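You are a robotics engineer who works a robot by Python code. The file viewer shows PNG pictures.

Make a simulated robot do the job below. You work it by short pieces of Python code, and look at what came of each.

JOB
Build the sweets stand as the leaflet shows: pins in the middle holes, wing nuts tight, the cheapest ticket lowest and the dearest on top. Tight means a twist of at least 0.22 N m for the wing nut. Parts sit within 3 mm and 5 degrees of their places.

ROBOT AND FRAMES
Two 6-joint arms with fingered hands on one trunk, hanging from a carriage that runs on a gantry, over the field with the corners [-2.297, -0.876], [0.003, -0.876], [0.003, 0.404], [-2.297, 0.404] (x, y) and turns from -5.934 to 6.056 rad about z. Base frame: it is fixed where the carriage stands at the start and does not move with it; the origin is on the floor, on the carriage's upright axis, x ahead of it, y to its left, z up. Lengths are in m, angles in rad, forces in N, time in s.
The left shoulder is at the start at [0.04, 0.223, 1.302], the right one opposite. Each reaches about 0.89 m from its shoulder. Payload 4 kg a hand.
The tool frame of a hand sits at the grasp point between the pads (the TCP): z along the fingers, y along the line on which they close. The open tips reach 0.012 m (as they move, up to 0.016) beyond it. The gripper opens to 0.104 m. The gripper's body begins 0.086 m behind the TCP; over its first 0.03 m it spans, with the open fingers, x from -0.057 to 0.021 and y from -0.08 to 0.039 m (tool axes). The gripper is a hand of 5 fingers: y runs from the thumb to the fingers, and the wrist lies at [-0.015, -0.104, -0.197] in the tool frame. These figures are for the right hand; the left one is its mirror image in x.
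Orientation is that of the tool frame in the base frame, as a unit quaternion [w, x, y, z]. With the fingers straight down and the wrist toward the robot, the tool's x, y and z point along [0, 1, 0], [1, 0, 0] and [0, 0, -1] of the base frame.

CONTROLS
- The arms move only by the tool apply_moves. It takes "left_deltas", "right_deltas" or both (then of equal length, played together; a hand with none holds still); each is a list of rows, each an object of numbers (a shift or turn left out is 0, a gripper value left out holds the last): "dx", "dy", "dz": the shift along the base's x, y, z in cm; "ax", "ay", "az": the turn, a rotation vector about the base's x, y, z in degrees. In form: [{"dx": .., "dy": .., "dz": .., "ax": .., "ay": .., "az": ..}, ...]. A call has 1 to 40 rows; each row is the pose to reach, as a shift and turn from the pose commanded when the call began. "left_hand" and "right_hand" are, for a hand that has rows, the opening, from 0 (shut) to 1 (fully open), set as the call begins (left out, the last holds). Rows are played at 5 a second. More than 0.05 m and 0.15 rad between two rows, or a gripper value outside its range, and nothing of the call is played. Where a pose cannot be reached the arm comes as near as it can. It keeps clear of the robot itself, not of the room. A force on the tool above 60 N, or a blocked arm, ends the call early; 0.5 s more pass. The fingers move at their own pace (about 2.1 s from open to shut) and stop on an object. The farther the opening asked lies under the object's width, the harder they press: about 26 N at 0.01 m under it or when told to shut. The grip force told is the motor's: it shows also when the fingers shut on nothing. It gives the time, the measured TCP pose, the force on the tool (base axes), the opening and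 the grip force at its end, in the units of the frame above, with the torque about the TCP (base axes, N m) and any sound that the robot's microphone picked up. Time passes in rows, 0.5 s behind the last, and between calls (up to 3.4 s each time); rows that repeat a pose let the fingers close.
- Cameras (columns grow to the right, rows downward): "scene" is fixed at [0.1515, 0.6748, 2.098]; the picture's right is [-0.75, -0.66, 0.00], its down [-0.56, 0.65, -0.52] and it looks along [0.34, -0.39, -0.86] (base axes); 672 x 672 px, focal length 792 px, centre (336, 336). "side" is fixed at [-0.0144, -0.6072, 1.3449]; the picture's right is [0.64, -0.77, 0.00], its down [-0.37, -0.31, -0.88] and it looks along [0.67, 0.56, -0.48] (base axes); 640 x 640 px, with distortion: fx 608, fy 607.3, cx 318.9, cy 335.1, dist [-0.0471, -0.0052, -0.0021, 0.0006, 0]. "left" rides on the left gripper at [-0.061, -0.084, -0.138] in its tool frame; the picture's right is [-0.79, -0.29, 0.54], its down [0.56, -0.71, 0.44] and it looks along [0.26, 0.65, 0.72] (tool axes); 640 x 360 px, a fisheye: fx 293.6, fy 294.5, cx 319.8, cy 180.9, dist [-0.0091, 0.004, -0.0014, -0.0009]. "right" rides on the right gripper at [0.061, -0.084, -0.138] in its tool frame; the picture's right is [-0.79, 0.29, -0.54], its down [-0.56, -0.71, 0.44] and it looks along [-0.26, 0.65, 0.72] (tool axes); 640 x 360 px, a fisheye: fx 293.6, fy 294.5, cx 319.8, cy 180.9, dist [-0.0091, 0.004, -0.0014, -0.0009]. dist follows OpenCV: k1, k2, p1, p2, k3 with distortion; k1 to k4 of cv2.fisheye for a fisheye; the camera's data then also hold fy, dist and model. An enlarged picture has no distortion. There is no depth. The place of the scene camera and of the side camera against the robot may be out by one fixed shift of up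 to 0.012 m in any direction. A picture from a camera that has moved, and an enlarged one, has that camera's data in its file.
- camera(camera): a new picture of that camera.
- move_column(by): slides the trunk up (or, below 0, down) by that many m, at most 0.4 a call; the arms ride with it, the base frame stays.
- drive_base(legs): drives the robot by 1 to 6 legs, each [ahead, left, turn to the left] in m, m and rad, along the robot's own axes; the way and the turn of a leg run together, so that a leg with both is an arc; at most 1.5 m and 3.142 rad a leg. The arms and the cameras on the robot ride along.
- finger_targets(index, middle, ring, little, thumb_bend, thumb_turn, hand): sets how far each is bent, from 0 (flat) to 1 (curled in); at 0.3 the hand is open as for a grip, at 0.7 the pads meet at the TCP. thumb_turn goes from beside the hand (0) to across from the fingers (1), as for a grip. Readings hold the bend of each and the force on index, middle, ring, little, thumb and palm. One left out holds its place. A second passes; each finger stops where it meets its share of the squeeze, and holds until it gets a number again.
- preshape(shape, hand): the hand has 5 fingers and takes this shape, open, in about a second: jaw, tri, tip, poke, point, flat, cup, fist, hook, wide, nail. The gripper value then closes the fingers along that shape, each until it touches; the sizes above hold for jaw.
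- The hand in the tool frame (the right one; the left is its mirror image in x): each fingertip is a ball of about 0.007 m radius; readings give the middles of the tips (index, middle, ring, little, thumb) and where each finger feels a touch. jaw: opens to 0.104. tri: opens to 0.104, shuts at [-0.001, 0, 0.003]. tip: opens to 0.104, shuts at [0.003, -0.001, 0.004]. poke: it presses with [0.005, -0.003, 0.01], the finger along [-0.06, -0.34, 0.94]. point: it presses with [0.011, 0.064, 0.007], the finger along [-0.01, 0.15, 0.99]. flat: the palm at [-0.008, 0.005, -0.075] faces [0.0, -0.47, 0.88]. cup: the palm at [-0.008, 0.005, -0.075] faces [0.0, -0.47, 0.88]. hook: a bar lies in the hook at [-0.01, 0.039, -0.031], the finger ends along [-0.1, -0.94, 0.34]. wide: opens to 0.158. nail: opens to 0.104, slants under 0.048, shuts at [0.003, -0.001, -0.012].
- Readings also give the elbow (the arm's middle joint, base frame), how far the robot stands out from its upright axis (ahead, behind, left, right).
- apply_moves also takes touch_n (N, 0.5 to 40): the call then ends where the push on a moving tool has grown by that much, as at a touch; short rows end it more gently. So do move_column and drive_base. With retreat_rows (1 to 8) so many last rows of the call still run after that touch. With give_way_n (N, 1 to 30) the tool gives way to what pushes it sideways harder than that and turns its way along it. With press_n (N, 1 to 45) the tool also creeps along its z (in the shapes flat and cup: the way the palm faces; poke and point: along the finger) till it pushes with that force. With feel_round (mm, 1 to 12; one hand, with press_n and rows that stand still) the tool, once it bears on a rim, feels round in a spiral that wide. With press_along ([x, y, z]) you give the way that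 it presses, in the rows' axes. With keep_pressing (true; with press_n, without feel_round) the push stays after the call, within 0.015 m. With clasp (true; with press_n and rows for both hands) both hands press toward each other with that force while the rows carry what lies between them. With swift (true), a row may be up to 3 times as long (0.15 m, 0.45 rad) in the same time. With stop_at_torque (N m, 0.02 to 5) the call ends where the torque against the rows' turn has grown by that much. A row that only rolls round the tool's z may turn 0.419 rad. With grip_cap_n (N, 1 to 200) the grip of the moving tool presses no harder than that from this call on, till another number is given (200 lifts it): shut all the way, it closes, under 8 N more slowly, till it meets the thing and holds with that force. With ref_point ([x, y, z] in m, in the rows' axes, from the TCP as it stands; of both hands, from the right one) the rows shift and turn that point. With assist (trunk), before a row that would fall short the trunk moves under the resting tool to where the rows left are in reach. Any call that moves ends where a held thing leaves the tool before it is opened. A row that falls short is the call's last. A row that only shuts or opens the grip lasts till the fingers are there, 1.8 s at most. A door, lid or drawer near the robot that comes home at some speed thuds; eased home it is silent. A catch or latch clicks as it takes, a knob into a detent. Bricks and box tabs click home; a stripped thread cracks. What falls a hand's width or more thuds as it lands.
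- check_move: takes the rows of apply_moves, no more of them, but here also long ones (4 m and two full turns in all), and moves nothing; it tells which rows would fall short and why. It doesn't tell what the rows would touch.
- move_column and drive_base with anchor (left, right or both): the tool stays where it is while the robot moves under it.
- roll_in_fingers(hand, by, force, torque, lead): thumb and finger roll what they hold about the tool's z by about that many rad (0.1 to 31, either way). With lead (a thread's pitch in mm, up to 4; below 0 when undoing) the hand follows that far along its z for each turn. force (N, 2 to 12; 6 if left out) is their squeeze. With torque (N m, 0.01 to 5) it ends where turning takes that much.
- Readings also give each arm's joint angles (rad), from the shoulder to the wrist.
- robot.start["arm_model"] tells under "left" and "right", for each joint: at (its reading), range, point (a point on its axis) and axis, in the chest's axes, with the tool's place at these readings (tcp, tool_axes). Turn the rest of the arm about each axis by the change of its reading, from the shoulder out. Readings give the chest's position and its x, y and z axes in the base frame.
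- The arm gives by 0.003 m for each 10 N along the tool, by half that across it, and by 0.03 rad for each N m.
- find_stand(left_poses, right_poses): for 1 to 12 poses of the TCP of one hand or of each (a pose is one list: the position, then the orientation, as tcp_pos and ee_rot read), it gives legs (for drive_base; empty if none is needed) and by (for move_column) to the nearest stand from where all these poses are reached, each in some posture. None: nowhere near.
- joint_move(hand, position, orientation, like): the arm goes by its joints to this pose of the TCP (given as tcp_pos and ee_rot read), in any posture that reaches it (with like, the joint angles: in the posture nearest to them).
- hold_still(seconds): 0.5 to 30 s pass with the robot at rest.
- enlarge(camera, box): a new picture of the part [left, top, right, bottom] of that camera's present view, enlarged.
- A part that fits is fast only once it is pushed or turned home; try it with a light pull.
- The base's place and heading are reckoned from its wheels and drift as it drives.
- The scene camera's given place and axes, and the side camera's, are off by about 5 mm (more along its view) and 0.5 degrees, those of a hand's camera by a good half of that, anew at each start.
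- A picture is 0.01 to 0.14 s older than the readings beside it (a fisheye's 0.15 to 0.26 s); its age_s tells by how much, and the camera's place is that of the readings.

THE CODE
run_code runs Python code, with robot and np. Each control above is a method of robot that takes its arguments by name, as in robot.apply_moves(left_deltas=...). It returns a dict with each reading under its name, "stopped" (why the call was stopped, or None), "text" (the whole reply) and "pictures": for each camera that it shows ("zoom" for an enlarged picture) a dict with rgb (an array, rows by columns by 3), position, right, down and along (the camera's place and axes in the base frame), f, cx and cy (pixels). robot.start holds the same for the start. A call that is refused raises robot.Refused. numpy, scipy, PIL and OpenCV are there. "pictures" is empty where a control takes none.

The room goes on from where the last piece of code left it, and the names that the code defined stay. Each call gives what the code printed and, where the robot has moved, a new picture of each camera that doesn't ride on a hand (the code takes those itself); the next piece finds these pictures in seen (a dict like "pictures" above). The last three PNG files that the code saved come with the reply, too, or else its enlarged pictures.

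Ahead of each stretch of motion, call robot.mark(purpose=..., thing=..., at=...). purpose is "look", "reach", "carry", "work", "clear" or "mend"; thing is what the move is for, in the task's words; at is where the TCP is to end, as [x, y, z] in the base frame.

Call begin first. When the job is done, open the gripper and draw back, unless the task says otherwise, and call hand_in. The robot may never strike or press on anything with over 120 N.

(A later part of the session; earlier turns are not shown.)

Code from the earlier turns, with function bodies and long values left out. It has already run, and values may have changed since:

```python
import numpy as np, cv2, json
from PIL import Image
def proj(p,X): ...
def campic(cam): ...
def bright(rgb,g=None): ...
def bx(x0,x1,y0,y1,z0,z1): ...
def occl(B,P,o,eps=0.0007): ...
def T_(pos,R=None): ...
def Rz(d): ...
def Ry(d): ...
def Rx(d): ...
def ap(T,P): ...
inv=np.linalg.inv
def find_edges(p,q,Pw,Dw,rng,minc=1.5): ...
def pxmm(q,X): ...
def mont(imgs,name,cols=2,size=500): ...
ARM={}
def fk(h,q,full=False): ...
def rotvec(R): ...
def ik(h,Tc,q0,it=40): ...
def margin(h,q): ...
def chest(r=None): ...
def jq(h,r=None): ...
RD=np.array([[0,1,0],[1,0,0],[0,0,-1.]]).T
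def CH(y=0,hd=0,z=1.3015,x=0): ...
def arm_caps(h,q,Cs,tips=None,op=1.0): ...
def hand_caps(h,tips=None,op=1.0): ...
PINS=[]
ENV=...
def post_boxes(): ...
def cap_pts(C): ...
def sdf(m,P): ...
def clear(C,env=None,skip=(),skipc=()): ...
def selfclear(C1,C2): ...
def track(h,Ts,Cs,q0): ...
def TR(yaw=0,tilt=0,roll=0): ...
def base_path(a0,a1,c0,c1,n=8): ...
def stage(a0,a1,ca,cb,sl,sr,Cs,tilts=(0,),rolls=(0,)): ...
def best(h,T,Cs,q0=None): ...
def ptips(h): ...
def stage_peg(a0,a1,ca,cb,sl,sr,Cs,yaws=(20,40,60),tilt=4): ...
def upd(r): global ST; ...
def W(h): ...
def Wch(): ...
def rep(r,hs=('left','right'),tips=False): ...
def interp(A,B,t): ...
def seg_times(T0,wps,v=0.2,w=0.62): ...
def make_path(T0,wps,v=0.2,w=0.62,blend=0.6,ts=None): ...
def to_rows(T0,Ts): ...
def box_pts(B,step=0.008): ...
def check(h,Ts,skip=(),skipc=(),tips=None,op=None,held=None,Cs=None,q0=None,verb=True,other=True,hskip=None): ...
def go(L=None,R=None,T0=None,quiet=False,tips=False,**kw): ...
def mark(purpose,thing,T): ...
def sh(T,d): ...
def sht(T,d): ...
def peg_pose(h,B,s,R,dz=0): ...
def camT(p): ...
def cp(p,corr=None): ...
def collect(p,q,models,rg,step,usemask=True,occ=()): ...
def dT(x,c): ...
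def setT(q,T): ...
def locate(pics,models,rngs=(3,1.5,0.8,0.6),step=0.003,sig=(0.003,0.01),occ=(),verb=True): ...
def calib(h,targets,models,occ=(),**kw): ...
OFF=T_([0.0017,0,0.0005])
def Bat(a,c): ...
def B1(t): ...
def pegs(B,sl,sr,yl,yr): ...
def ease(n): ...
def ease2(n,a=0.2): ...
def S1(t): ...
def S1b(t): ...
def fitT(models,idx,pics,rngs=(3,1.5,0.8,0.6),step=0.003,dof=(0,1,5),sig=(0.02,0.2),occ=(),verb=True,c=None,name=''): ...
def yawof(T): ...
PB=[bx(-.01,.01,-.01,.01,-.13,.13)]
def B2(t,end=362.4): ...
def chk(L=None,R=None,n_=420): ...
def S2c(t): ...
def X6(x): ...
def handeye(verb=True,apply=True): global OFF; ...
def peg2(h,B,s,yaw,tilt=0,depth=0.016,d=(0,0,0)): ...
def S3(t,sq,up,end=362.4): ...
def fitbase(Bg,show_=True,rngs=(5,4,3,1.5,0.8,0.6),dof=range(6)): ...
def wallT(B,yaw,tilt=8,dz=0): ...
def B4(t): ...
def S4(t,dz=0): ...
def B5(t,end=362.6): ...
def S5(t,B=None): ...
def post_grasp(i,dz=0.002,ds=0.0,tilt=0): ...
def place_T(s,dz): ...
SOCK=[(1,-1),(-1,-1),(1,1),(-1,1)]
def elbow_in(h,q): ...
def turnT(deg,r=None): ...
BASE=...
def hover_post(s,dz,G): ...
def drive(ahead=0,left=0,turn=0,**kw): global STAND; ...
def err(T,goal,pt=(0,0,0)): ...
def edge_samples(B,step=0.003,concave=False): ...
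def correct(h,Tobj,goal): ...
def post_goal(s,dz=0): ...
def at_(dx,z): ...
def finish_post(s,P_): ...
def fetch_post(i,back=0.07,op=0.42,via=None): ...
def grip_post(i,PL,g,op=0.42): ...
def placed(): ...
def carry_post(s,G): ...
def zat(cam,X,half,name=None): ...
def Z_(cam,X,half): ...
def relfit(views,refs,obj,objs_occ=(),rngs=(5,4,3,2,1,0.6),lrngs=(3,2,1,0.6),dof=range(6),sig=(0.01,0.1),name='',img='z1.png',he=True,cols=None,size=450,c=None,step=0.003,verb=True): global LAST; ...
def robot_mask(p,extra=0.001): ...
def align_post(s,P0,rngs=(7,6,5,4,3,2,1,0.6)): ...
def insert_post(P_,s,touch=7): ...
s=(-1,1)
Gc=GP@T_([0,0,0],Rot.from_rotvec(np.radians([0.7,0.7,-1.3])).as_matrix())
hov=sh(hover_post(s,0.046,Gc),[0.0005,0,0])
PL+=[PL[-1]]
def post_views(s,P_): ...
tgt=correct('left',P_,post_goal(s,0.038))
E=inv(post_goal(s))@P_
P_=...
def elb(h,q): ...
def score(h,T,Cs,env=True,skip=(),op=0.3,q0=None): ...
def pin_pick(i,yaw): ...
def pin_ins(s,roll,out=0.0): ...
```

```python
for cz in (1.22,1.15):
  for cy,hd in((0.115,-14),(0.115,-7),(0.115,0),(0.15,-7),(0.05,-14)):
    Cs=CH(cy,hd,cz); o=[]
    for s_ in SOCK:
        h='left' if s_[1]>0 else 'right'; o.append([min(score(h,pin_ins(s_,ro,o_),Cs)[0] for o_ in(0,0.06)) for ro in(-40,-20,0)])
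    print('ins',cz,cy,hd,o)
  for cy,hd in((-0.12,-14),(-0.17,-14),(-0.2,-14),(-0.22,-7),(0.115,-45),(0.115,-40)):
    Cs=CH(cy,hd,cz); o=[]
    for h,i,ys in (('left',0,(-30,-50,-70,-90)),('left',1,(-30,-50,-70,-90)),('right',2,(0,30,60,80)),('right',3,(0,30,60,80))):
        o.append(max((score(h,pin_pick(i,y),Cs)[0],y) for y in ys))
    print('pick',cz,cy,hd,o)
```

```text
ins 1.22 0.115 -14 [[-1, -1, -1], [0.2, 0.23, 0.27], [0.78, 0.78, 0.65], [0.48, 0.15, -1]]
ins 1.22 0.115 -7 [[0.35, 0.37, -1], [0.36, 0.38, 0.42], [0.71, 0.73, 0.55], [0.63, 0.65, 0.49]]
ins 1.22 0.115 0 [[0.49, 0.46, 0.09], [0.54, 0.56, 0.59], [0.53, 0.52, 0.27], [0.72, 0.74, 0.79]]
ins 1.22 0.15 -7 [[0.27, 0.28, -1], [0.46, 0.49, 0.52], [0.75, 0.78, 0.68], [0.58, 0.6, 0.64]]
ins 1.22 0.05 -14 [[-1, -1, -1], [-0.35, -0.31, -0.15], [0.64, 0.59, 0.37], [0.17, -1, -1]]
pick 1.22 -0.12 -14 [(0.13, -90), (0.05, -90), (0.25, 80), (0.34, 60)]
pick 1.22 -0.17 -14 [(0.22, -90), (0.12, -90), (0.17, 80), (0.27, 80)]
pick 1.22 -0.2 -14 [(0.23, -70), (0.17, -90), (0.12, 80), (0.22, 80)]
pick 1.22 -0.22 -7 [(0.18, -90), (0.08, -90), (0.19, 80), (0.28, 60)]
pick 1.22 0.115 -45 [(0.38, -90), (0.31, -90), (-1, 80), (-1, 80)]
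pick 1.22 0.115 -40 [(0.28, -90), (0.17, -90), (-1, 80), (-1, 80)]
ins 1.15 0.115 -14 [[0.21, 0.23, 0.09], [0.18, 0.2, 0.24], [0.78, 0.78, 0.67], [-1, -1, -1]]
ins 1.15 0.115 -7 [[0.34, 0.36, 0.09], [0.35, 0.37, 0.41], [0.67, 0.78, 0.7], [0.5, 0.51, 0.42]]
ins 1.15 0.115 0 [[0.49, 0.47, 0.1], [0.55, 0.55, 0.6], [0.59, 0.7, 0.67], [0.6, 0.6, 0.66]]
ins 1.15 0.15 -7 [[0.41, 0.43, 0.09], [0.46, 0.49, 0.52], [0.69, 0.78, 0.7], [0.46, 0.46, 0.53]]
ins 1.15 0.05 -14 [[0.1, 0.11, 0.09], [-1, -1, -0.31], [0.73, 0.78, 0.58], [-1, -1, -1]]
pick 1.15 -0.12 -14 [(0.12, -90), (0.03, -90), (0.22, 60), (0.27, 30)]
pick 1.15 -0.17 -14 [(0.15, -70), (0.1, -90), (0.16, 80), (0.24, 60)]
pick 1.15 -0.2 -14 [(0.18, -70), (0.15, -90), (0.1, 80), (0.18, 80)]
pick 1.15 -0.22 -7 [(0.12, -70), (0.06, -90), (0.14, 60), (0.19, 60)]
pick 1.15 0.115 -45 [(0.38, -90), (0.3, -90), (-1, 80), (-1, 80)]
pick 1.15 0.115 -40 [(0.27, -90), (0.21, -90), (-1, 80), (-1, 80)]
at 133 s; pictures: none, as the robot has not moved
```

```python
def circ(c,r,axis=2,n=24):
    a=np.linspace(0,2*np.pi,n,endpoint=False); u,v=np.eye(3)[(axis+1)%3],np.eye(3)[(axis+2)%3]
    N=np.cos(a)[:,None]*u+np.sin(a)[:,None]*v; return np.array(c)+r*N,-np.sin(a)[:,None]*u+np.cos(a)[:,None]*v,N
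def cyl_edges(o,r,z0,z1,c=(0,0),step=0.0015,ends=(True,True),bev=0.0,n=28):
    c=np.array([c[0],c[1],0.]); d=(o-c)[:2]; L=np.linalg.norm(d); P=[];D=[]
    if L>r*1.05:
        a0=np.arctan2(d[1],d[0]); da=np.arccos(r/L); zs=np.arange(z0+bev+step/2,z1-bev,step)
        for a in(a0-da,a0+da): P.append(np.c_[np.full(len(zs),r*np.cos(a)),np.full(len(zs),r*np.sin(a)),zs]+c); D.append(np.tile([0,0,1.],(len(zs),1)))
    for z,sg,e in((z0,-1,ends[0]),(z1,1,ends[1])):
        if not e: continue
        p,t,N=circ(c+[0,0,z-sg*bev*0.3],r-bev*0.3,n=n); front=((o-p)*N).sum(1)>0; cap=(o[2]-z)*sg>0
        k=(front!=cap) if bev>0 else (front|cap); P.append(p[k]);D.append(t[k])
    return np.vstack(P),np.vstack(D)
def cyl_boxes(r,z0,z1,c=(0,0)): return [bx(c[0]-r*a,c[0]+r*a,c[1]-r*b,c[1]+r*b,z0+1e-4,z1-1e-4) for a,b in((.92,.35),(.69,.69),(.35,.92))]
def msamples(m,o,step):
    B=np.array(m[0]); P=np.zeros((0,3));D=np.zeros((0,3))
    if len(m)<5 or m[4]:
        bi,ax,Wt=edge_samples(B,step); P=B[bi,0]*(1-Wt)+B[bi,1]*Wt; D=np.eye(3)[ax]
    if len(m)>3 and m[3] is not None: p,d=m[3](o); P=np.vstack([P,p]);D=np.vstack([D,d])
    if len(m)>2 and m[2] is not None: k=m[2](P); P,D=P[k],D[k]
    return P,D
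def collect(p,q,models,rg,step,usemask=True,occ=()):
    out=[]; H,Wd=p['rgb'].shape[:2]
    if usemask and '_m' not in p: p['_m']=robot_mask(p)
    for mi,m in enumerate(models):
        T=m[1]; P,D=msamples(m,ap(inv(T),q['position']),step); Pw=ap(T,P)
        vis=((Pw-q['position'])@q['along']>0.01); uv=np.nan_to_num(proj(q,Pw)); vis&=(uv[:,0]>3)&(uv[:,0]<Wd-4)&(uv[:,1]>3)&(uv[:,1]<H-4)
        idx=np.where(vis)[0]
        if usemask: idx=idx[p['_m'][uv[idx,1].astype(int),uv[idx,0].astype(int)]==0]
        for m2 in list(models)+list(occ):
            if len(idx): Ti=inv(m2[1]); idx=idx[~occl(np.array(m2[0]),ap(Ti,Pw[idx]),ap(Ti,q['position']))]
        if len(idx)<3: continue
        k=pxmm(q,Pw[idx].mean(0)); e,n,ok=find_edges(p,q,Pw[idx],D[idx]@T[:3,:3].T,max(rg*k,1.5))
        if ok.sum(): out.append((mi,P[idx[ok]],e[ok],n[ok],k))
    return out
def draw(p,items,name=None,img=None):
    q=cp(p); img=np.ascontiguousarray(bright(p['rgb'])) if img is None else img
    for m in items:
        T=m[1]; P,D=msamples(m,ap(inv(T),q['position']),0.0015); Pw=ap(T,P); Pw=Pw[(Pw-q['position'])@q['along']>0.01]
        for m2 in items:
            if len(Pw): Ti=inv(m2[1]); Pw=Pw[~occl(np.array(m2[0]),ap(Ti,Pw),ap(Ti,q['position']))]
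        if not len(Pw): continue
        for u,v in proj(q,Pw):
            if abs(u)<5000 and abs(v)<5000: cv2.circle(img,(int(round(u)),int(round(v))),1,(0,255,0),-1)
    if name: Image.fromarray(img).save(name)
    return img
RH=0.0035
def post_holes(o):
    sy=np.sign(o[1]); cs=[circ([0,sy*0.01002,z],RH,axis=1,n=20) for z in(-0.035,0,0.035)]; return np.vstack([c[0] for c in cs]),np.vstack([c[1] for c in cs])
def MP(T): return (PB,T,lambda P:P[:,2]>-0.093,post_holes)
PIN=dict(R=0.008,H=0.016,r=0.003,L=0.038)
def MPIN(T,shank=None):  # origin: middle of the knob's underside, z toward the tip
    L=PIN['L']; Lv=L if shank is None else shank
    def ex(o):
        a=cyl_edges(o,PIN['R'],-PIN['H'],0,bev=0.002); b=cyl_edges(o,PIN['r'],0,Lv,ends=(False,shank is None),bev=0.0005,n=14)
        return np.vstack([a[0],b[0]]),np.vstack([a[1],b[1]])
    return (cyl_boxes(PIN['R']-0.0005,-PIN['H']+0.0005,-0.0005)+cyl_boxes(PIN['r'],0,L),T,None,ex,False)
PINT=[]; ims=[]
for i in range(4):
    T=T_(PINS[i]-[0,0,0.016],Rx(180)); zs=[Z_(c,PINS[i]-[0,0,0.012],0.025) for c in('scene','side')]
    T=fitT([MPIN(T,0.009)],[0],zs,rngs=(2,1,0.6),dof=(0,1,2,3,4),sig=(0.01,0.02),name='pin%d'%i); PINT.append(T); print(T[:3,3]); ims+=[draw(z,[MPIN(T,0.009)]) for z in zs]
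mont(ims,'z1.png',4,400)
```

```text
fit pin0 d mm [-13.74  -9.29  11.26] deg [ 0.08 -0.45  0.  ] n [0, 40] med 0.13 in 0.98
[ 0.5935 -0.2423  0.8553]
  fit pin1 d mm [-14.12  -8.07  12.15] deg [ 0.03 -0.21  0.  ] n [0, 44] med 0.10 in 0.98
[ 0.5929 -0.3013  0.8556]
  fit pin2 d mm [-15.55  -7.4   13.91] deg [ 0.24 -0.02  0.  ] n [0, 44] med 0.09 in 0.98
[ 0.5917 -0.3605  0.8566]
  fit pin3 d mm [-0.65 -1.25  1.08] deg [-0.17  0.18  0.  ] n [5, 36] med 0.05 in 0.89
[ 0.6066 -0.4144  0.8443]
at 133 s; pictures: z1.png
```

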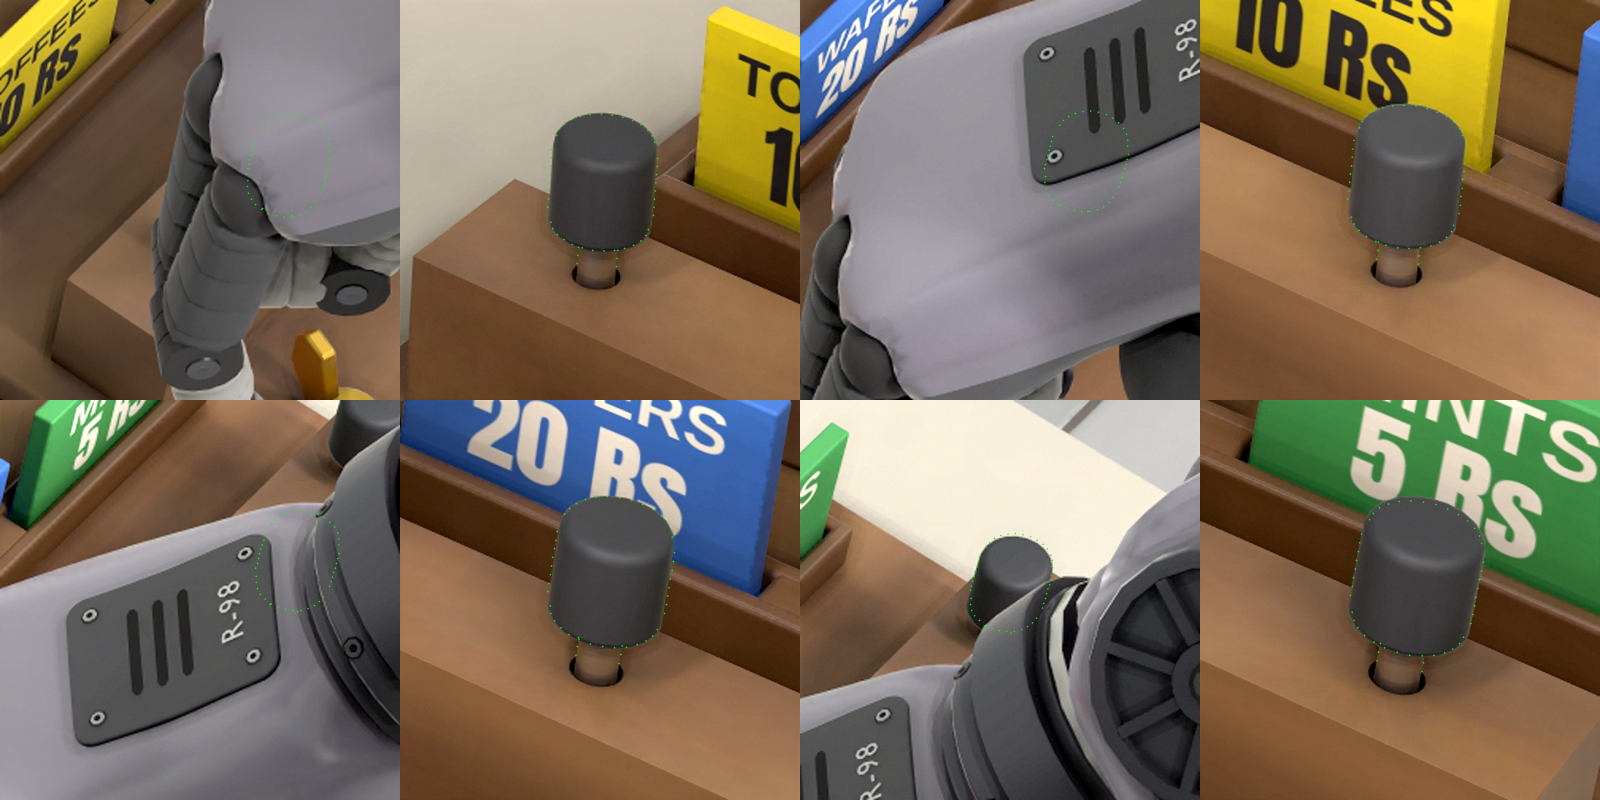

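```python
import inspect
print(PIN,PINS)
print(np.round(W('left'),4),np.round(W('right'),4),np.round(Wch(),4),OFF)
print(list(ENV.keys()))
```

```text
{'R': 0.008, 'H': 0.016, 'r': 0.003, 'L': 0.038} [array([ 0.6072, -0.233 ,  0.86  ]), array([ 0.6071, -0.2932,  0.8595]), array([ 0.6073, -0.3531,  0.8586]), array([ 0.6072, -0.4132,  0.8592])]
[[ 0.0273  0.999   0.0355  0.5573]
 [ 0.0187  0.035  -0.9992  0.2895]
 [-0.9995  0.0279 -0.0178  0.9359]
 [ 0.      0.      0.      1.    ]] [[-0.6392  0.7691 -0.003   0.5298]
 [ 0.7691  0.6392 -0.0015 -0.1597]
 [ 0.0008 -0.0032 -1.      0.9226]
 [ 0.      0.      0.      1.    ]] [[ 0.9689  0.2474 -0.0008  0.0018]
 [-0.2474  0.9689 -0.0013  0.118 ]
 [ 0.0004  0.0014  1.      1.3001]
 [ 0.      0.      0.      1.    ]] [[ 1.      0.0038 -0.0006  0.0029]
 [-0.0038  1.     -0.0013  0.0058]
 [ 0.0006  0.0013  1.     -0.0012]
 [ 0.      0.      0.      1.    ]]
['table', 'wall', 'table2', 'shelving', 'leaflet', 'rack', 'head', 'yellow', 'blue', 'green', 'pin0', 'pin1', 'pin2', 'pin3', 'red', 'white', 'base', 'nut1', 'P+-', 'P--', 'P++', 'P-+']
at 133 s; pictures: none, as the robot has not moved
```

```python
from PIL import Image
ps=[campic(c) for c in ['scene','side','left','right']]
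Image.fromarray(ps[0]['rgb']).save('a.png');Image.fromarray(ps[1]['rgb']).save('b.png')
Image.fromarray(np.vstack([ps[2]['rgb'],ps[3]['rgb']])).save('c.png')
```

```text
at 133 s; pictures: a.png, b.png, c.png
```

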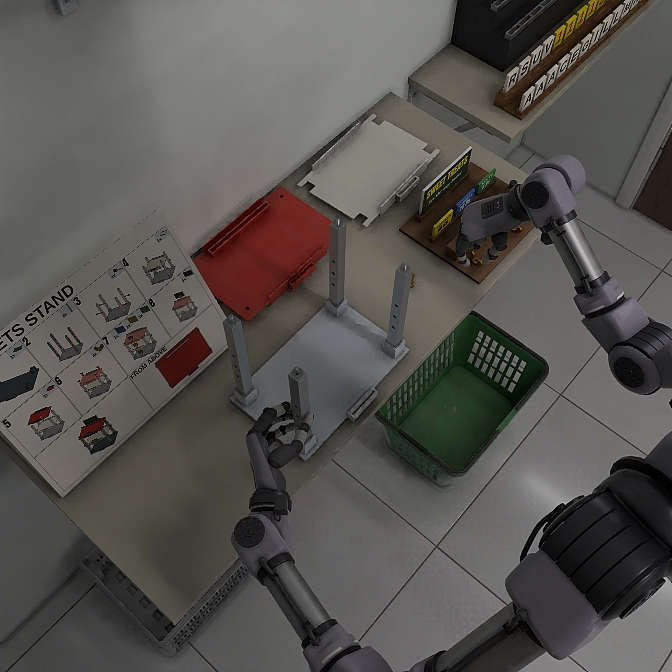

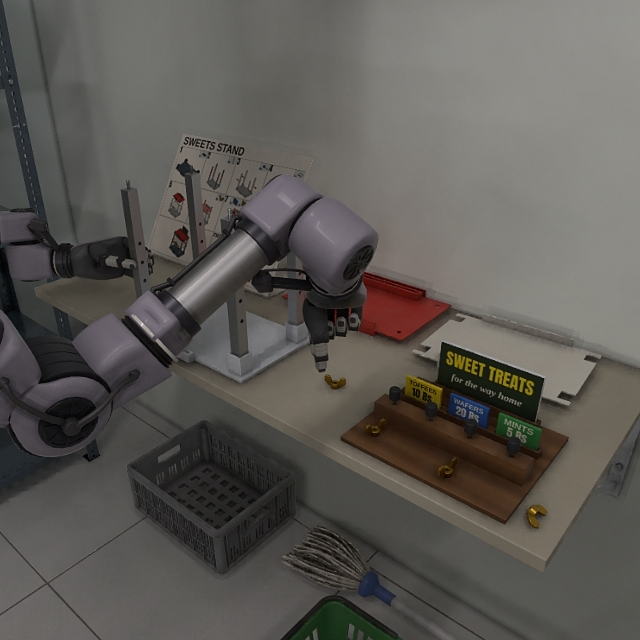

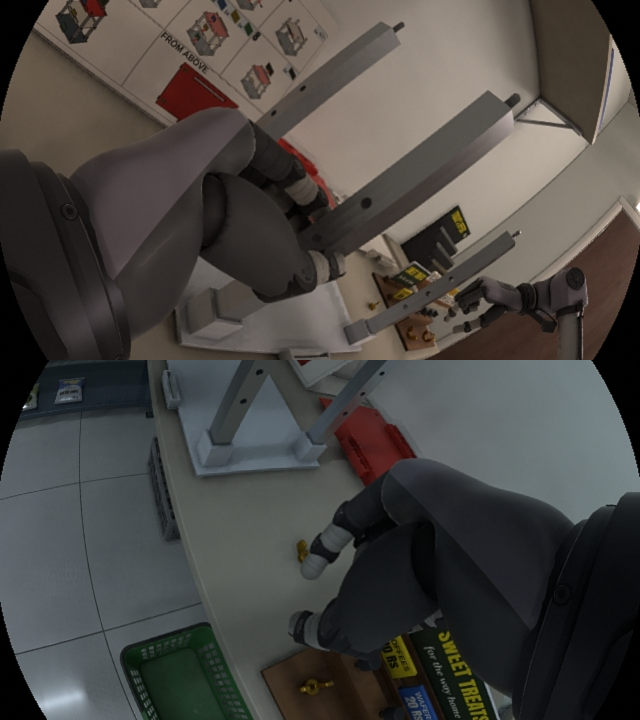

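```python
def enl(cam,box): return robot.enlarge(camera=cam,box=box)['pictures']['zoom']
a=enl('scene',[80,225,200,345]); Image.fromarray(bright(a['rgb'])).save('a.png')
b=enl('side',[350,350,570,570]); Image.fromarray(bright(b['rgb'])).save('b.png')
c=enl('left',[40,0,340,170]); Image.fromarray(bright(c['rgb'])).save('c.png')
```

```text
at 133 s; pictures: a.png, b.png, c.png
```

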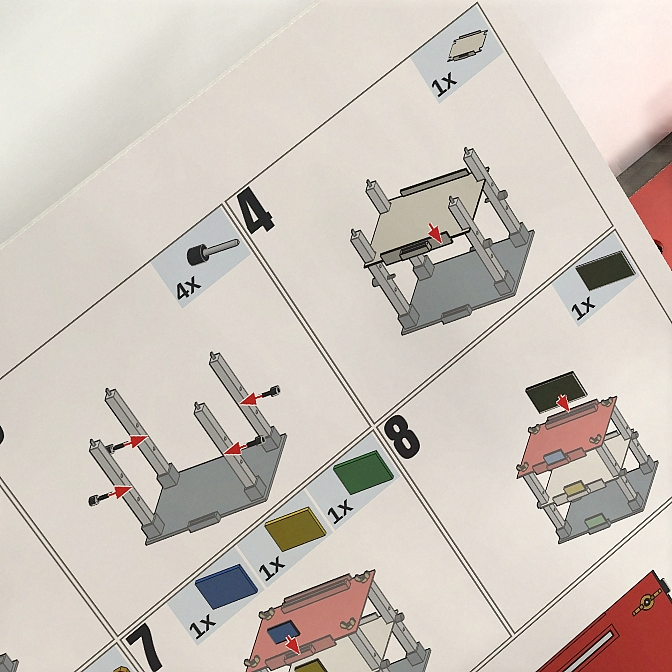

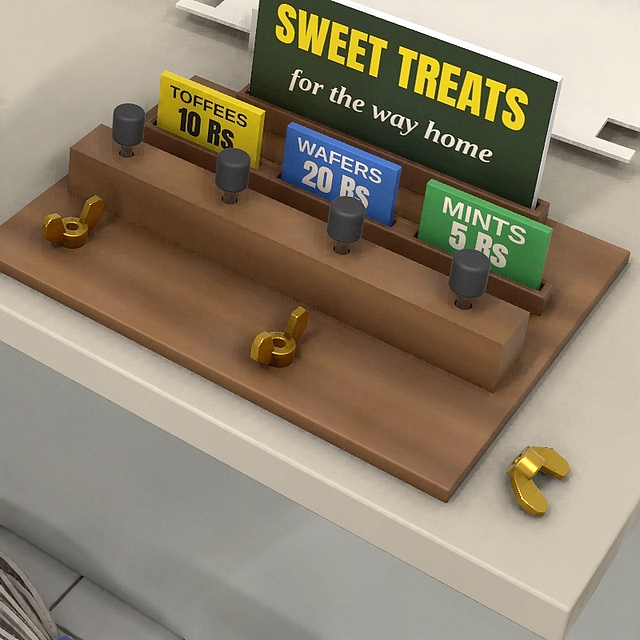

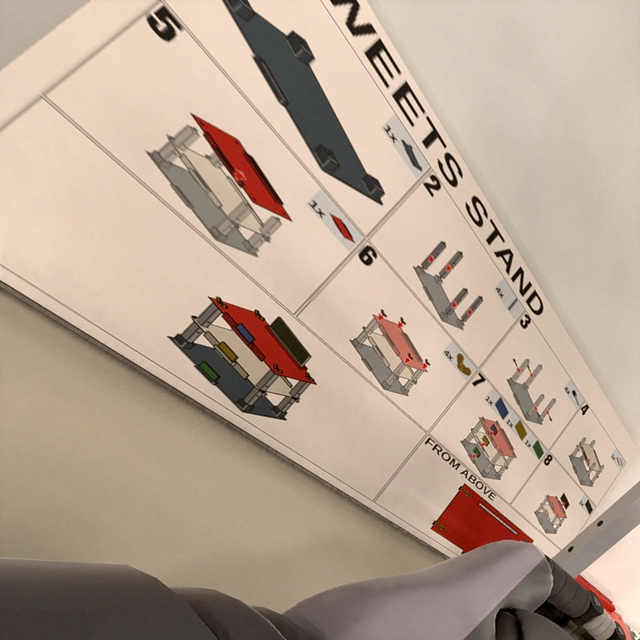

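```python
Cw=Wch()
def CW(hd,z): return T_([Cw[0,3],Cw[1,3],z],Rz(hd))
for z in (1.30,1.25,1.22,1.18):
    print('z',z)
    for hd in (-14.3,0):
        print('  R pick hd',hd,[[score('right',pin_pick(i,y),CW(hd,z),skip=('pin%d'%i,))[0] for y in(-20,0,20)] for i in (1,2,3)])
    for hd in (-35,-40,-45,-50):
        print('  L pick hd',hd,[[score('left',pin_pick(i,y),CW(hd,z),skip=('pin%d'%i,))[0] for y in(-60,-75,-90)] for i in (0,1)])
    for hd in (-14,-7,0):
        print('  ins hd',hd,{s:[score('right' if s[1]<0 else 'left',pin_ins(s,r,0.02),CW(hd,z),skip=('P'+'-+'[s[0]>0]+'-+'[s[1]>0],))[0] for r in(-40,-25,-10)] for s in((1,-1),(-1,-1),(1,1),(-1,1))})
```

```text
z 1.3
  R pick hd -14.3 [[0.34, 0.41, 0.47], [0.45, 0.51, 0.27], [0.34, 0.17, -1]]
  R pick hd 0 [[0.64, 0.65, 0.66], [0.62, 0.64, 0.65], [0.76, 0.72, 0.51]]
  L pick hd -35 [[0.11, 0.16, 0.01], [-1, -1, -1]]
  L pick hd -40 [[0.19, 0.24, 0.29], [0.11, -1, -1]]
  L pick hd -45 [[0.28, 0.33, 0.37], [0.22, 0.27, -1]]
  L pick hd -50 [[0.37, 0.43, 0.47], [0.31, 0.36, 0.37]]
  ins hd -14 {(1, -1): [-1, -1, -1], (-1, -1): [0.29, 0.31, 0.34], (1, 1): [0.74, 0.7, 0.57], (-1, 1): [0.74, 0.64, 0.45]}
  ins hd -7 {(1, -1): [-1, -1, -1], (-1, -1): [0.43, 0.45, 0.47], (1, 1): [0.56, 0.53, 0.36], (-1, 1): [0.78, 0.77, 0.79]}
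  ins hd 0 {(1, -1): [0.42, 0.39, 0.13], (-1, -1): [0.59, 0.61, 0.63], (1, 1): [0.22, 0.13, -1], (-1, 1): [0.78, 0.77, 0.79]}
z 1.25
  R pick hd -14.3 [[0.34, 0.41, 0.48], [0.45, 0.52, 0.5], [0.53, 0.43, -1]]
  R pick hd 0 [[0.64, 0.65, 0.66], [0.62, 0.64, 0.65], [0.76, 0.75, 0.69]]
  L pick hd -35 [[0.1, 0.15, 0.19], [0.06, -1, -1]]
  L pick hd -40 [[0.18, 0.23, 0.28], [0.13, 0.18, -1]]
  L pick hd -45 [[0.27, 0.32, 0.37], [0.21, 0.26, 0.31]]
  L pick hd -50 [[0.37, 0.43, 0.48], [0.3, 0.35, 0.4]]
  ins hd -14 {(1, -1): [-1, -1, -1], (-1, -1): [0.27, 0.29, 0.32], (1, 1): [0.78, 0.77, 0.79], (-1, 1): [0.64, 0.53, 0.36]}
  ins hd -7 {(1, -1): [0.36, 0.38, 0.22], (-1, -1): [0.43, 0.45, 0.47], (1, 1): [0.77, 0.77, 0.68], (-1, 1): [0.71, 0.74, 0.74]}
  ins hd 0 {(1, -1): [0.53, 0.54, 0.3], (-1, -1): [0.61, 0.62, 0.64], (1, 1): [0.57, 0.57, 0.46], (-1, 1): [0.78, 0.77, 0.79]}
z 1.22
  R pick hd -14.3 [[0.33, 0.41, 0.48], [0.45, 0.52, 0.58], [0.56, 0.52, 0.19]]
  R pick hd 0 [[0.62, 0.64, 0.62], [0.62, 0.64, 0.65], [0.76, 0.75, 0.7]]
  L pick hd -35 [[0.09, 0.14, 0.19], [0.05, 0.05, -1]]
  L pick hd -40 [[0.17, 0.23, 0.27], [0.12, 0.17, 0.15]]
  L pick hd -45 [[0.26, 0.32, 0.37], [0.2, 0.26, 0.3]]
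  L pick hd -50 [[0.37, 0.43, 0.48], [0.3, 0.35, 0.4]]
  ins hd -14 {(1, -1): [-1, -1, -1], (-1, -1): [0.26, 0.28, 0.31], (1, 1): [0.78, 0.77, 0.79], (-1, 1): [0.56, 0.46, 0.25]}
  ins hd -7 {(1, -1): [0.39, 0.4, 0.3], (-1, -1): [0.43, 0.45, 0.47], (1, 1): [0.75, 0.77, 0.79], (-1, 1): [0.65, 0.66, 0.7]}
  ins hd 0 {(1, -1): [0.53, 0.55, 0.3], (-1, -1): [0.62, 0.63, 0.65], (1, 1): [0.68, 0.69, 0.62], (-1, 1): [0.74, 0.75, 0.79]}
z 1.18
  R pick hd -14.3 [[0.33, 0.41, 0.48], [0.45, 0.53, 0.59], [0.56, 0.61, 0.36]]
  R pick hd 0 [[0.51, 0.54, 0.53], [0.58, 0.62, 0.58], [0.66, 0.69, 0.62]]
  L pick hd -35 [[0.07, 0.13, 0.18], [0.04, 0.09, -1]]
  L pick hd -40 [[0.16, 0.22, 0.27], [0.11, 0.16, 0.21]]
  L pick hd -45 [[0.26, 0.32, 0.37], [0.2, 0.25, 0.3]]
  L pick hd -50 [[0.37, 0.43, 0.43], [0.29, 0.35, 0.4]]
  ins hd -14 {(1, -1): [0.26, 0.27, 0.3], (-1, -1): [0.25, 0.27, 0.3], (1, 1): [0.78, 0.77, 0.79], (-1, 1): [0.45, 0.32, 0.03]}
  ins hd -7 {(1, -1): [0.39, 0.4, 0.3], (-1, -1): [0.43, 0.44, 0.47], (1, 1): [0.72, 0.77, 0.79], (-1, 1): [0.57, 0.58, 0.63]}
  ins hd 0 {(1, -1): [0.54, 0.55, 0.3], (-1, -1): [0.61, 0.6, 0.63], (1, 1): [0.64, 0.72, 0.74], (-1, 1): [0.66, 0.66, 0.7]}
at 133 s; pictures: none, as the robot has not moved
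```

```python
DZ=0.075
TL0=W('left'); TR0=W('right')
def inC(p,R,C=None): 
    C=Wch() if C is None else C; hd=yawof(C); return T_([C[0,3],C[1,3],0],Rz(hd))@T_(p,R)
LRDY=inC([0.43,0.17,0.93+DZ],TR(-35))
l1=sh(TL0,[0,0.06,0.0]); l2=T_([0.48,0.37,0.98],interp(TL0,LRDY,0.3)[:3,:3])
PL=[TL0]+make_path(TL0,[(l1,0.15),l2,LRDY])
R2=sh(pin_pick(2,0),[0,0,0.04+DZ])
PR=[TR0]+make_path(TR0,[sh(interp(TR0,R2,0.5),[0,0,0.015]),R2])
print(len(PL),len(PR))
check('left',PL[4:],op=0.42); check('right',PR,op=0.4)
print(chk(PL,PR))
qL=check('left',PL,op=0.42,skip=('P-+',))
# the turn with the trunk lower
for hd in (-14,-20,-25,-30,-35,-40,-45):
    print(hd,clear(arm_caps('left',qL,CW(hd,1.225),op=0.42)))
```

```text
20 10
  IK fails at row 3 of 16 [0.4952 0.3631 0.9715] [-0.4035  1.2654  1.6936  2.8623 -0.6425 -0.698 ]
  right 10 rows; margin 0.28 maxdq 0.09 clear (0.0755, 'pin0', 't2', 3) self (0.3327, 'upper', 'upper', 0) held (9,) q [ 0.81  0.13  1.15  0.28 -1.35 -0.29]
  check_move: left hand would fall short: row 8, 9, 10, 19, 20 (row 8: joint 4 at its end (1 is at the shoulder); short by 0.008 m and 0.052 rad; another posture of the arm reaches the last pose; with assist the robot looks for a place from which the rows are in reach)
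False
  IK fails at row 7 of 20 [0.4952 0.3631 0.9715] [-0.4035  1.2654  1.6936  2.8623 -0.6425 -0.698 ]
Traceback (most recent call last):
  File "code94", line 16, in <module>
    print(hd,clear(arm_caps('left',qL,CW(hd,1.225),op=0.42)))
                   ~~~~~~~~^^^^^^^^^^^^^^^^^^^^^^^^^^^^^^^^
  File "code20", line 30, in arm_caps
    T,P,Ax=fk(h,q,True); s=1 if h=='right' else -1; C=[]
           ~~^^^^^^^^^^
  File "code18", line 12, in fk
    P.append(R@A['pt'][i]+t); Ax.append(R@A['ax'][i]); d=q[i]-A['at'][i]; K=A['K'][i]
                                                         ~^^^
TypeError: 'NoneType' object is not subscriptable
at 133 s; pictures: scene, side
```

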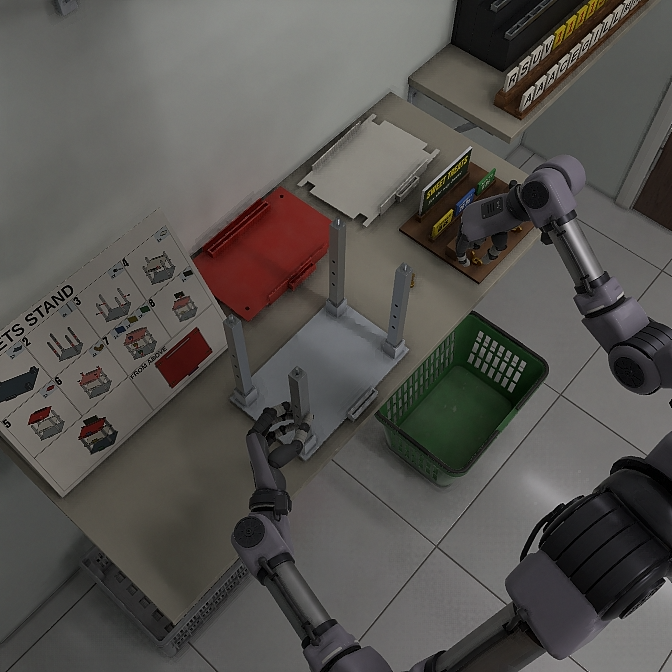

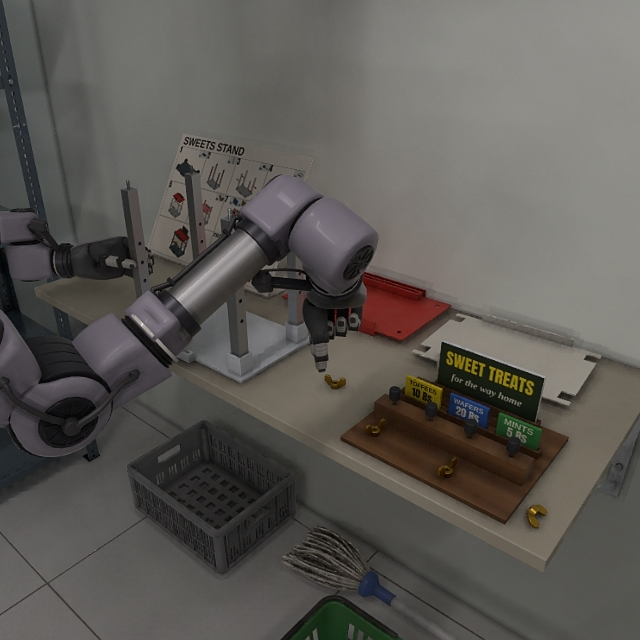

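```python
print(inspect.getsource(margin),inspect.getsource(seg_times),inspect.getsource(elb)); print(ARM['left'].keys(), [j['range'] for j in robot.start['arm_model']['left']['joints']] if 'joints' in robot.start['arm_model']['left'] else robot.start['arm_model']['left'].keys())
print(jq('left'),jq('right'))
C1=CW(-14.3,1.225)
for z in (0.90,0.93,0.97):
  for p in ((0.43,0.17),(0.40,0.25),(0.46,0.12),(0.36,0.32),(0.47,0.2)):
    print(z,p,[[score('left',inC([p[0],p[1],z],TR(y,t),C1),C1,env=False)[0] for y in(-20,-35,-50)] for t in (0,20,40)])
```

```text
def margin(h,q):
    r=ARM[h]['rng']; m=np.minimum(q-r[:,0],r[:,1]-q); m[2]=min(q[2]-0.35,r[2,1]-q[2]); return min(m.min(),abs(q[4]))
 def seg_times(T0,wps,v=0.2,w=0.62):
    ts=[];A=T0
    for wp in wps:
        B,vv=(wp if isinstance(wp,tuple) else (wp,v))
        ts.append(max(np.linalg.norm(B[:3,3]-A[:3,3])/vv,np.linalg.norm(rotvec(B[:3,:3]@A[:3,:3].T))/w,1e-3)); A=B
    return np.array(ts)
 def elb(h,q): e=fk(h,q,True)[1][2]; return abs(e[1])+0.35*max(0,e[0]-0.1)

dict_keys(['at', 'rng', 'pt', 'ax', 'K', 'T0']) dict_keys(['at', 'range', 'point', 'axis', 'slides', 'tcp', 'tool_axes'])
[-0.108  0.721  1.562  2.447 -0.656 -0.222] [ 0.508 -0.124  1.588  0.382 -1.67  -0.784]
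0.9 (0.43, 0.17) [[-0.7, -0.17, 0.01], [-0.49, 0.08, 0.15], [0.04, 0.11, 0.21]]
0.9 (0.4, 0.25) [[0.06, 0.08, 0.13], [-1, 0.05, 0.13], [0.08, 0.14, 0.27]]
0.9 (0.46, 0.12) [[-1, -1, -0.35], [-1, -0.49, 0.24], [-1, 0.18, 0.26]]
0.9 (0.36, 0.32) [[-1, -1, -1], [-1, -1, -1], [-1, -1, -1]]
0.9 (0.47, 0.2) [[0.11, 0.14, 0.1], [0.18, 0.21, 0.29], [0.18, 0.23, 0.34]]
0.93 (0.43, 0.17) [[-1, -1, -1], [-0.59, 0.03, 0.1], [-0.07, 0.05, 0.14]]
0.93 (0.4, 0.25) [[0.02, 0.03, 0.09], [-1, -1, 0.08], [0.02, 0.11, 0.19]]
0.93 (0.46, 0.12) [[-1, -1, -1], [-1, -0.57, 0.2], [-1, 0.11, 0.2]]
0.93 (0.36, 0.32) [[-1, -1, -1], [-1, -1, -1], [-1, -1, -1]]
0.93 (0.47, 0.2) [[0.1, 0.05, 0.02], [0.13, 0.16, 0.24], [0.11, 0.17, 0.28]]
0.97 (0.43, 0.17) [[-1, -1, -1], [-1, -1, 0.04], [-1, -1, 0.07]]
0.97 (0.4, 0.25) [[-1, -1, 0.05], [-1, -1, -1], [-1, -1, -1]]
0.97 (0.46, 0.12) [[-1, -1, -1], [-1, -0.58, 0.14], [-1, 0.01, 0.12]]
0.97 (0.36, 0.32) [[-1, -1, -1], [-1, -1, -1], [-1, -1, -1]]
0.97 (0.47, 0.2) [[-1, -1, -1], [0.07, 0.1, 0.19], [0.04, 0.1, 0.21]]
at 133 s; pictures: none, as the robot has not moved
```

```python
print(ARM['left']['rng'].T)
ZC=1.225
qa=ik('left',inv(CW(0,ZC))@pin_ins((1,1),-25,0.05),jq('left'),100)[0]
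qb=score('left',sh(pin_pick(0,-80),[0,0,0.05]),CW(-45,ZC))[1]
qc=score('left',sh(pin_pick(1,-80),[0,0,0.05]),CW(-47,ZC))[1]
qd=ik('left',inv(CW(0,ZC))@pin_ins((-1,1),-25,0.05),jq('left'),100)[0]
print(qa,qb,qc,qd)
rng=np.random.default_rng(0); res=[]
import time; t0=time.time()
for k in range(2500):
    s=rng.uniform(0.2,0.9); q=(1-s)*(qa+qd)/2+s*qb+rng.normal(0,0.3,6)
    m=min(margin('left',q),(elb('left',q)-0.165)*10)
    if m<0.15: continue
    T=fk('left',q); 
    if T[0,3]<0.3: continue
    ok=9
    for hd in (-15,-25,-8,-35,0,-45,-20,-30,-12,-4,-40):
        ok=min(ok,clear(arm_caps('left',q,CW(hd,ZC),op=0.3))[0])
        if ok<0.025: break
    if ok<0.025: continue
    res.append((np.linalg.norm(q-(qa+qd)/2)+np.linalg.norm(q-qb),m,ok,q))
    if time.time()-t0>50: break
res.sort(key=lambda r:r[0]); print(len(res),np.linalg.norm(qb-(qa+qd)/2))
for r in res[:10]:
    T=CW(0,ZC)@fk('left',r[3]); print(np.round(r[:3],3),r[3],T[:3,3]-[0,Cw[1,3],0],'z',T[:3,2],'y',T[:3,1])
```

```text
[[-1.1519 -0.4014  0.0349 -2.8623 -2.0071 -3.002 ]
 [ 2.9671  2.5656  2.5133  2.8623  2.0071  3.002 ]]
[ 0.7539  0.3557  0.9354  1.4987 -1.2273  0.613 ] [ 0.7762 -0.0645  1.2905  0.29   -1.5115 -0.5127] [ 0.8951 -0.0964  1.0527  0.2472 -1.3808 -0.4938] [ 0.2016  0.5782  1.7028  1.6461 -1.0401  0.9055]
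220 1.9434945709068137
[2.137 0.421 0.032] [ 0.8513  0.0201  1.5902  1.0903 -1.3681  0.2283] [0.66   0.0547 1.1572] z [-0.0276 -0.8551 -0.5178] y [ 0.8491 -0.2934  0.4392]
[2.17  0.434 0.028] [ 1.1086  0.0328  1.2554  0.6423 -1.4715 -0.0515] [0.7424 0.1508 1.1405] z [ 0.1507 -0.47   -0.8697] y [ 0.8875 -0.3232  0.3285]
[2.174 0.317 0.036] [ 0.921  -0.0841  1.5941  0.6062 -1.5457 -0.1125] [0.6853 0.0911 1.1298] z [ 0.2046 -0.4669 -0.8603] y [ 0.7916 -0.438   0.426 ]
[2.183 0.389 0.029] [ 0.8428 -0.0121  1.5343  1.2007 -1.436   0.36  ] [0.6364 0.023  1.1449] z [-0.2363 -0.8862 -0.3985] y [ 0.8841 -0.3663  0.2901]
[2.191 0.635 0.027] [ 1.1082  0.2734  1.4555  0.7861 -1.3717 -0.0575] [0.7329 0.2673 1.2375] z [ 0.4468 -0.4268 -0.7863] y [ 0.7898 -0.2245  0.5707]
[2.198 0.436 0.035] [ 0.8391  0.035   1.685   1.0294 -1.2355 -0.0801] [0.6754 0.0777 1.1888] z [ 0.2779 -0.7704 -0.5737] y [ 0.6417 -0.2955  0.7077]
[2.206 0.453 0.029] [ 0.9001  0.0515  1.6465  0.8762 -1.1248 -0.1211] [0.7146 0.1184 1.2218] z [ 0.4835 -0.6683 -0.5654] y [ 0.6003 -0.2169  0.7698]
[2.208 0.436 0.027] [ 1.1178  0.0345  1.2257  0.879  -1.3406  0.1998] [0.7456 0.1007 1.1834] z [ 0.0851 -0.7669 -0.6362] y [ 0.9169 -0.1896  0.3513]
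[2.235 0.501 0.028] [ 0.9925  0.0994  1.6133  0.5578 -1.2208 -0.2751] [0.7406 0.213  1.2337] z [ 0.6551 -0.2721 -0.7048] y [ 0.6235 -0.332   0.7078]
[2.245 0.398 0.028] [ 1.1391 -0.0036  1.1242  0.5848 -1.2871 -0.1194] [0.7804 0.1412 1.135 ] z [ 0.2515 -0.4579 -0.8527] y [ 0.8705 -0.278   0.406 ]
at 133 s; pictures: none, as the robot has not moved
```

```python
TL0=W('left'); TR0=W('right')
RHI=Rz(-25)@Rx(-30)@RD
LHI=inC([0.65,0.24,1.17],RHI)
l1=sh(TL0,[0,0.06,0.005]); l2=T_([0.60,0.35,1.10],interp(TL0,LHI,0.55)[:3,:3])
PL=[TL0]+make_path(TL0,[(l1,0.15),l2,LHI],v=0.22)
R2=sh(pin_pick(2,0),[0,0,0.04])
PR=make_path(TR0,[sh(interp(TR0,R2,0.5),[0,0,0.03]),R2],v=0.15); PR=[TR0]+PR
print(len(PL),len(PR),LHI[:3,3])
check('left',PL[3:],op=0.42); check('right',PR,op=0.4)
print(chk(PL,PR))
qL=check('left',PL,op=0.42,skip=('P-+',))
for hd in (-14,-20,-25,-30,-35,-40,-45):
    print(hd,clear(arm_caps('left',qL,CW(hd,1.30),op=0.42)),clear(arm_caps('left',qL,CW(hd,1.225),op=0.42)))
```

```text
16 12 [0.691  0.1897 1.17  ]
  left 13 rows; margin 0.15 maxdq 0.22 clear (0.0241, 'P++', 't3', 8) self (0.3327, 'upper', 'upper', 0) held (9,) q [ 1.04  0.26  1.33  0.93 -1.85  0.07]
  right 12 rows; margin 0.28 maxdq 0.10 clear (0.0307, 'pin2', 't1', 11) self (0.3327, 'upper', 'upper', 0) held (9,) q [ 0.77  0.12  0.99  0.29 -1.15 -0.34]
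  check_move: every row is in reach
True
  left 16 rows; margin 0.15 maxdq 0.22 clear (0.0241, 'P++', 't3', 11) self (0.3327, 'upper', 'upper', 0) held (9,) q [ 1.04  0.26  1.33  0.93 -1.85  0.07]
-14 (0.089, 'P-+', 'elbow') (0.0295, 'P-+', 'elbow')
-20 (0.0735, 'P-+', 'elbow') (0.0081, 'P-+', 'elbow')
-25 (0.0729, 'P-+', 'elbow') (0.0071, 'P+-', 't0')
-30 (0.081, 'P+-', 't2') (0.0229, 'P+-', 'th')
-35 (0.1039, 'P-+', 'upper') (0.0569, 'P--', 'elbow')
-40 (0.0818, 'P--', 'elbow') (0.0195, 'P--', 'elbow')
-45 (0.0652, 'P--', 'elbow') (0.0013, 'P--', 'elbow')
at 133 s; pictures: scene, side
```

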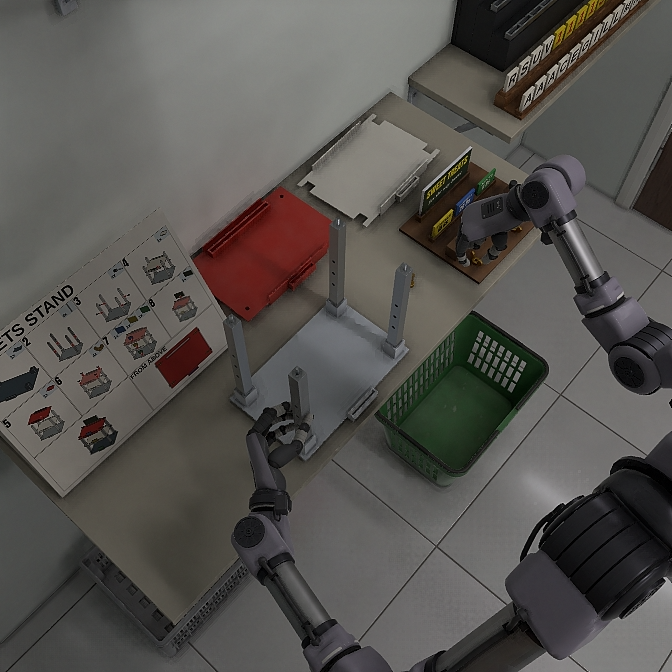

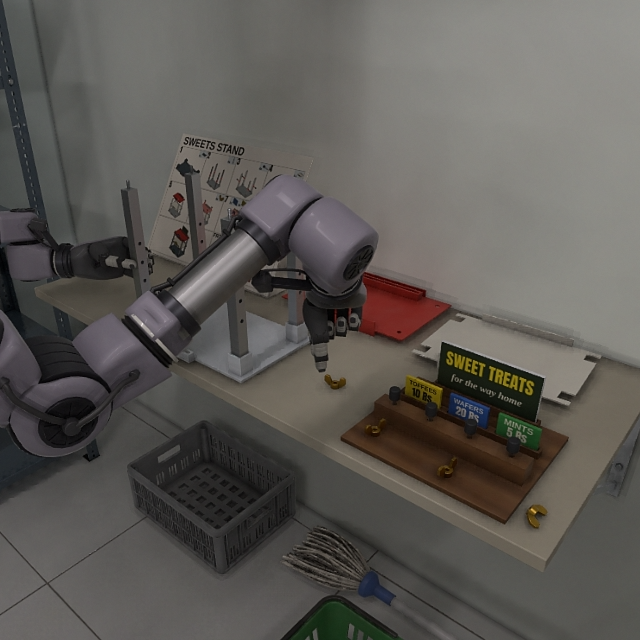

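```python
RHI=Rz(-25)@Rx(-30)@Ry(-15)@RD
LHI=inC([0.65,0.24,1.17],RHI)
l1=sh(TL0,[0,0.06,0.005]); l2=T_([0.59,0.35,1.13],interp(TL0,LHI,0.55)[:3,:3])
PL=[TL0]+make_path(TL0,[(l1,0.15),l2,LHI],v=0.22)
q=check('left',PL[3:],op=0.42)
PR=make_path(TR0,[sh(interp(TR0,R2,0.5),[0,0,0.03]),(sh(R2,[0,0,0.005]),0.15),(R2,0.03)],v=0.15)+[R2]
if q is not None and chk(PL):
    mark('clear','post',LHI); go(L=PL,left_hand=0.42)
    mark('reach','pin',R2); upd(robot.preshape(shape='tri',hand='right'))
    go(R=PR,right_hand=0.3,tips=True)
```

```text
left 13 rows; margin 0.25 maxdq 0.32 clear (0.0243, 'P-+', 't4', 0) self (0.3327, 'upper', 'upper', 0) held (9,) q [ 0.85  0.33  1.61  0.99 -1.6   0.16]
  check_move: every row is in reach
t 138.3 stopped: None
  left [0.6881 0.1902 1.1717] F [-0.4, -0.5, 0.3] M [-0.01, 0.01, -0.02] w 0.0438 grip 0.1 jaw ff [0.1, 0.0, 0.1, 0.0, 0.1, 0.0]
   left joints allow a turn about the tool's z of: [1.222, -1.047]
t 141.9 stopped: None
  right [ 0.6085 -0.3523  0.8949] F [0.7, 0.0, -0.3] M [0.0, -0.02, -0.01] w 0.0324 grip 0.0 tri ff [0.0, 0.1, 0.0, 0.0, 0.0, 0.0]
   tips [[0.0076, 0.0224, 0.004], [-0.0093, 0.0224, 0.0038], [-0.0263, -0.0076, -0.0543], [-0.042, -0.0099, -0.0621], [0.0002, -0.024, 0.0023]] bend [0.58, 0.58, 0.95, 0.96, 0.57, 1.0]
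   right joints allow a turn about the tool's z of: [1.571, -0.524]
at 142 s; pictures: scene, side
```

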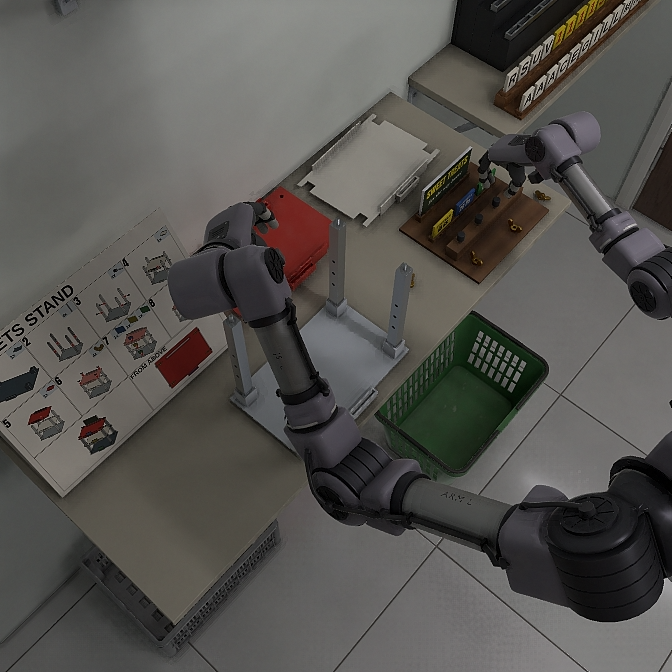

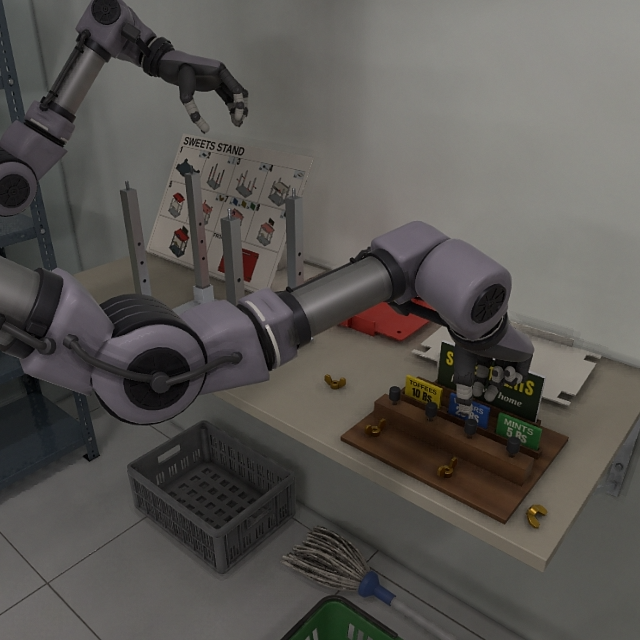

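```python
PINT=[T_(p-[0,0,0.016],Rx(180)) for p in PINS]
pics=[];ims=[]
for i in range(4):
    ps=[Z_('scene',PINS[i]-[0,0,0.01],0.035),Z_('side',PINS[i]-[0,0,0.01],0.035)]
    PINT[i]=fitT([MPIN(PINT[i],0.008)],[0],ps,rngs=(2,1.2,0.8,0.6),dof=(0,1,2),sig=(0.003,0.1),name='pin%d'%i,step=0.0015)
    print(PINT[i][:3,3]); ims+=[draw(p,[MPIN(PINT[i],0.008)]) for p in ps]
mont(ims,'a.png',4,330)
pr_=campic('right'); Image.fromarray(bright(pr_['rgb'])).save('b.png')
zs=[Z_('right',PINS[i]-[0,0,0.008],0.03) for i in range(4)]
mont([draw(z,[MPIN(T,0.008) for T in PINT]) for z in zs if z is not None],'c.png',2,450)
```

```text
fit pin0 d mm [-0.3  -0.95  0.07] deg [0. 0. 0.] n [26, 34] med 0.09 in 0.92
[ 0.6069 -0.2339  0.8441]
  fit pin1 d mm [-0.16 -0.84  0.65] deg [0. 0. 0.] n [24, 39] med 0.06 in 0.91
[ 0.6069 -0.294   0.8441]
  fit pin2 d mm [-0.49 -1.12  1.54] deg [0. 0. 0.] n [17, 35] med 0.04 in 0.91
[ 0.6068 -0.3542  0.8442]
  fit pin3 d mm [-13.38  -5.35  11.52] deg [0. 0. 0.] n [0, 44] med 0.11 in 0.89
[ 0.5939 -0.4185  0.8548]
at 142 s; pictures: a.png, b.png, c.png
```

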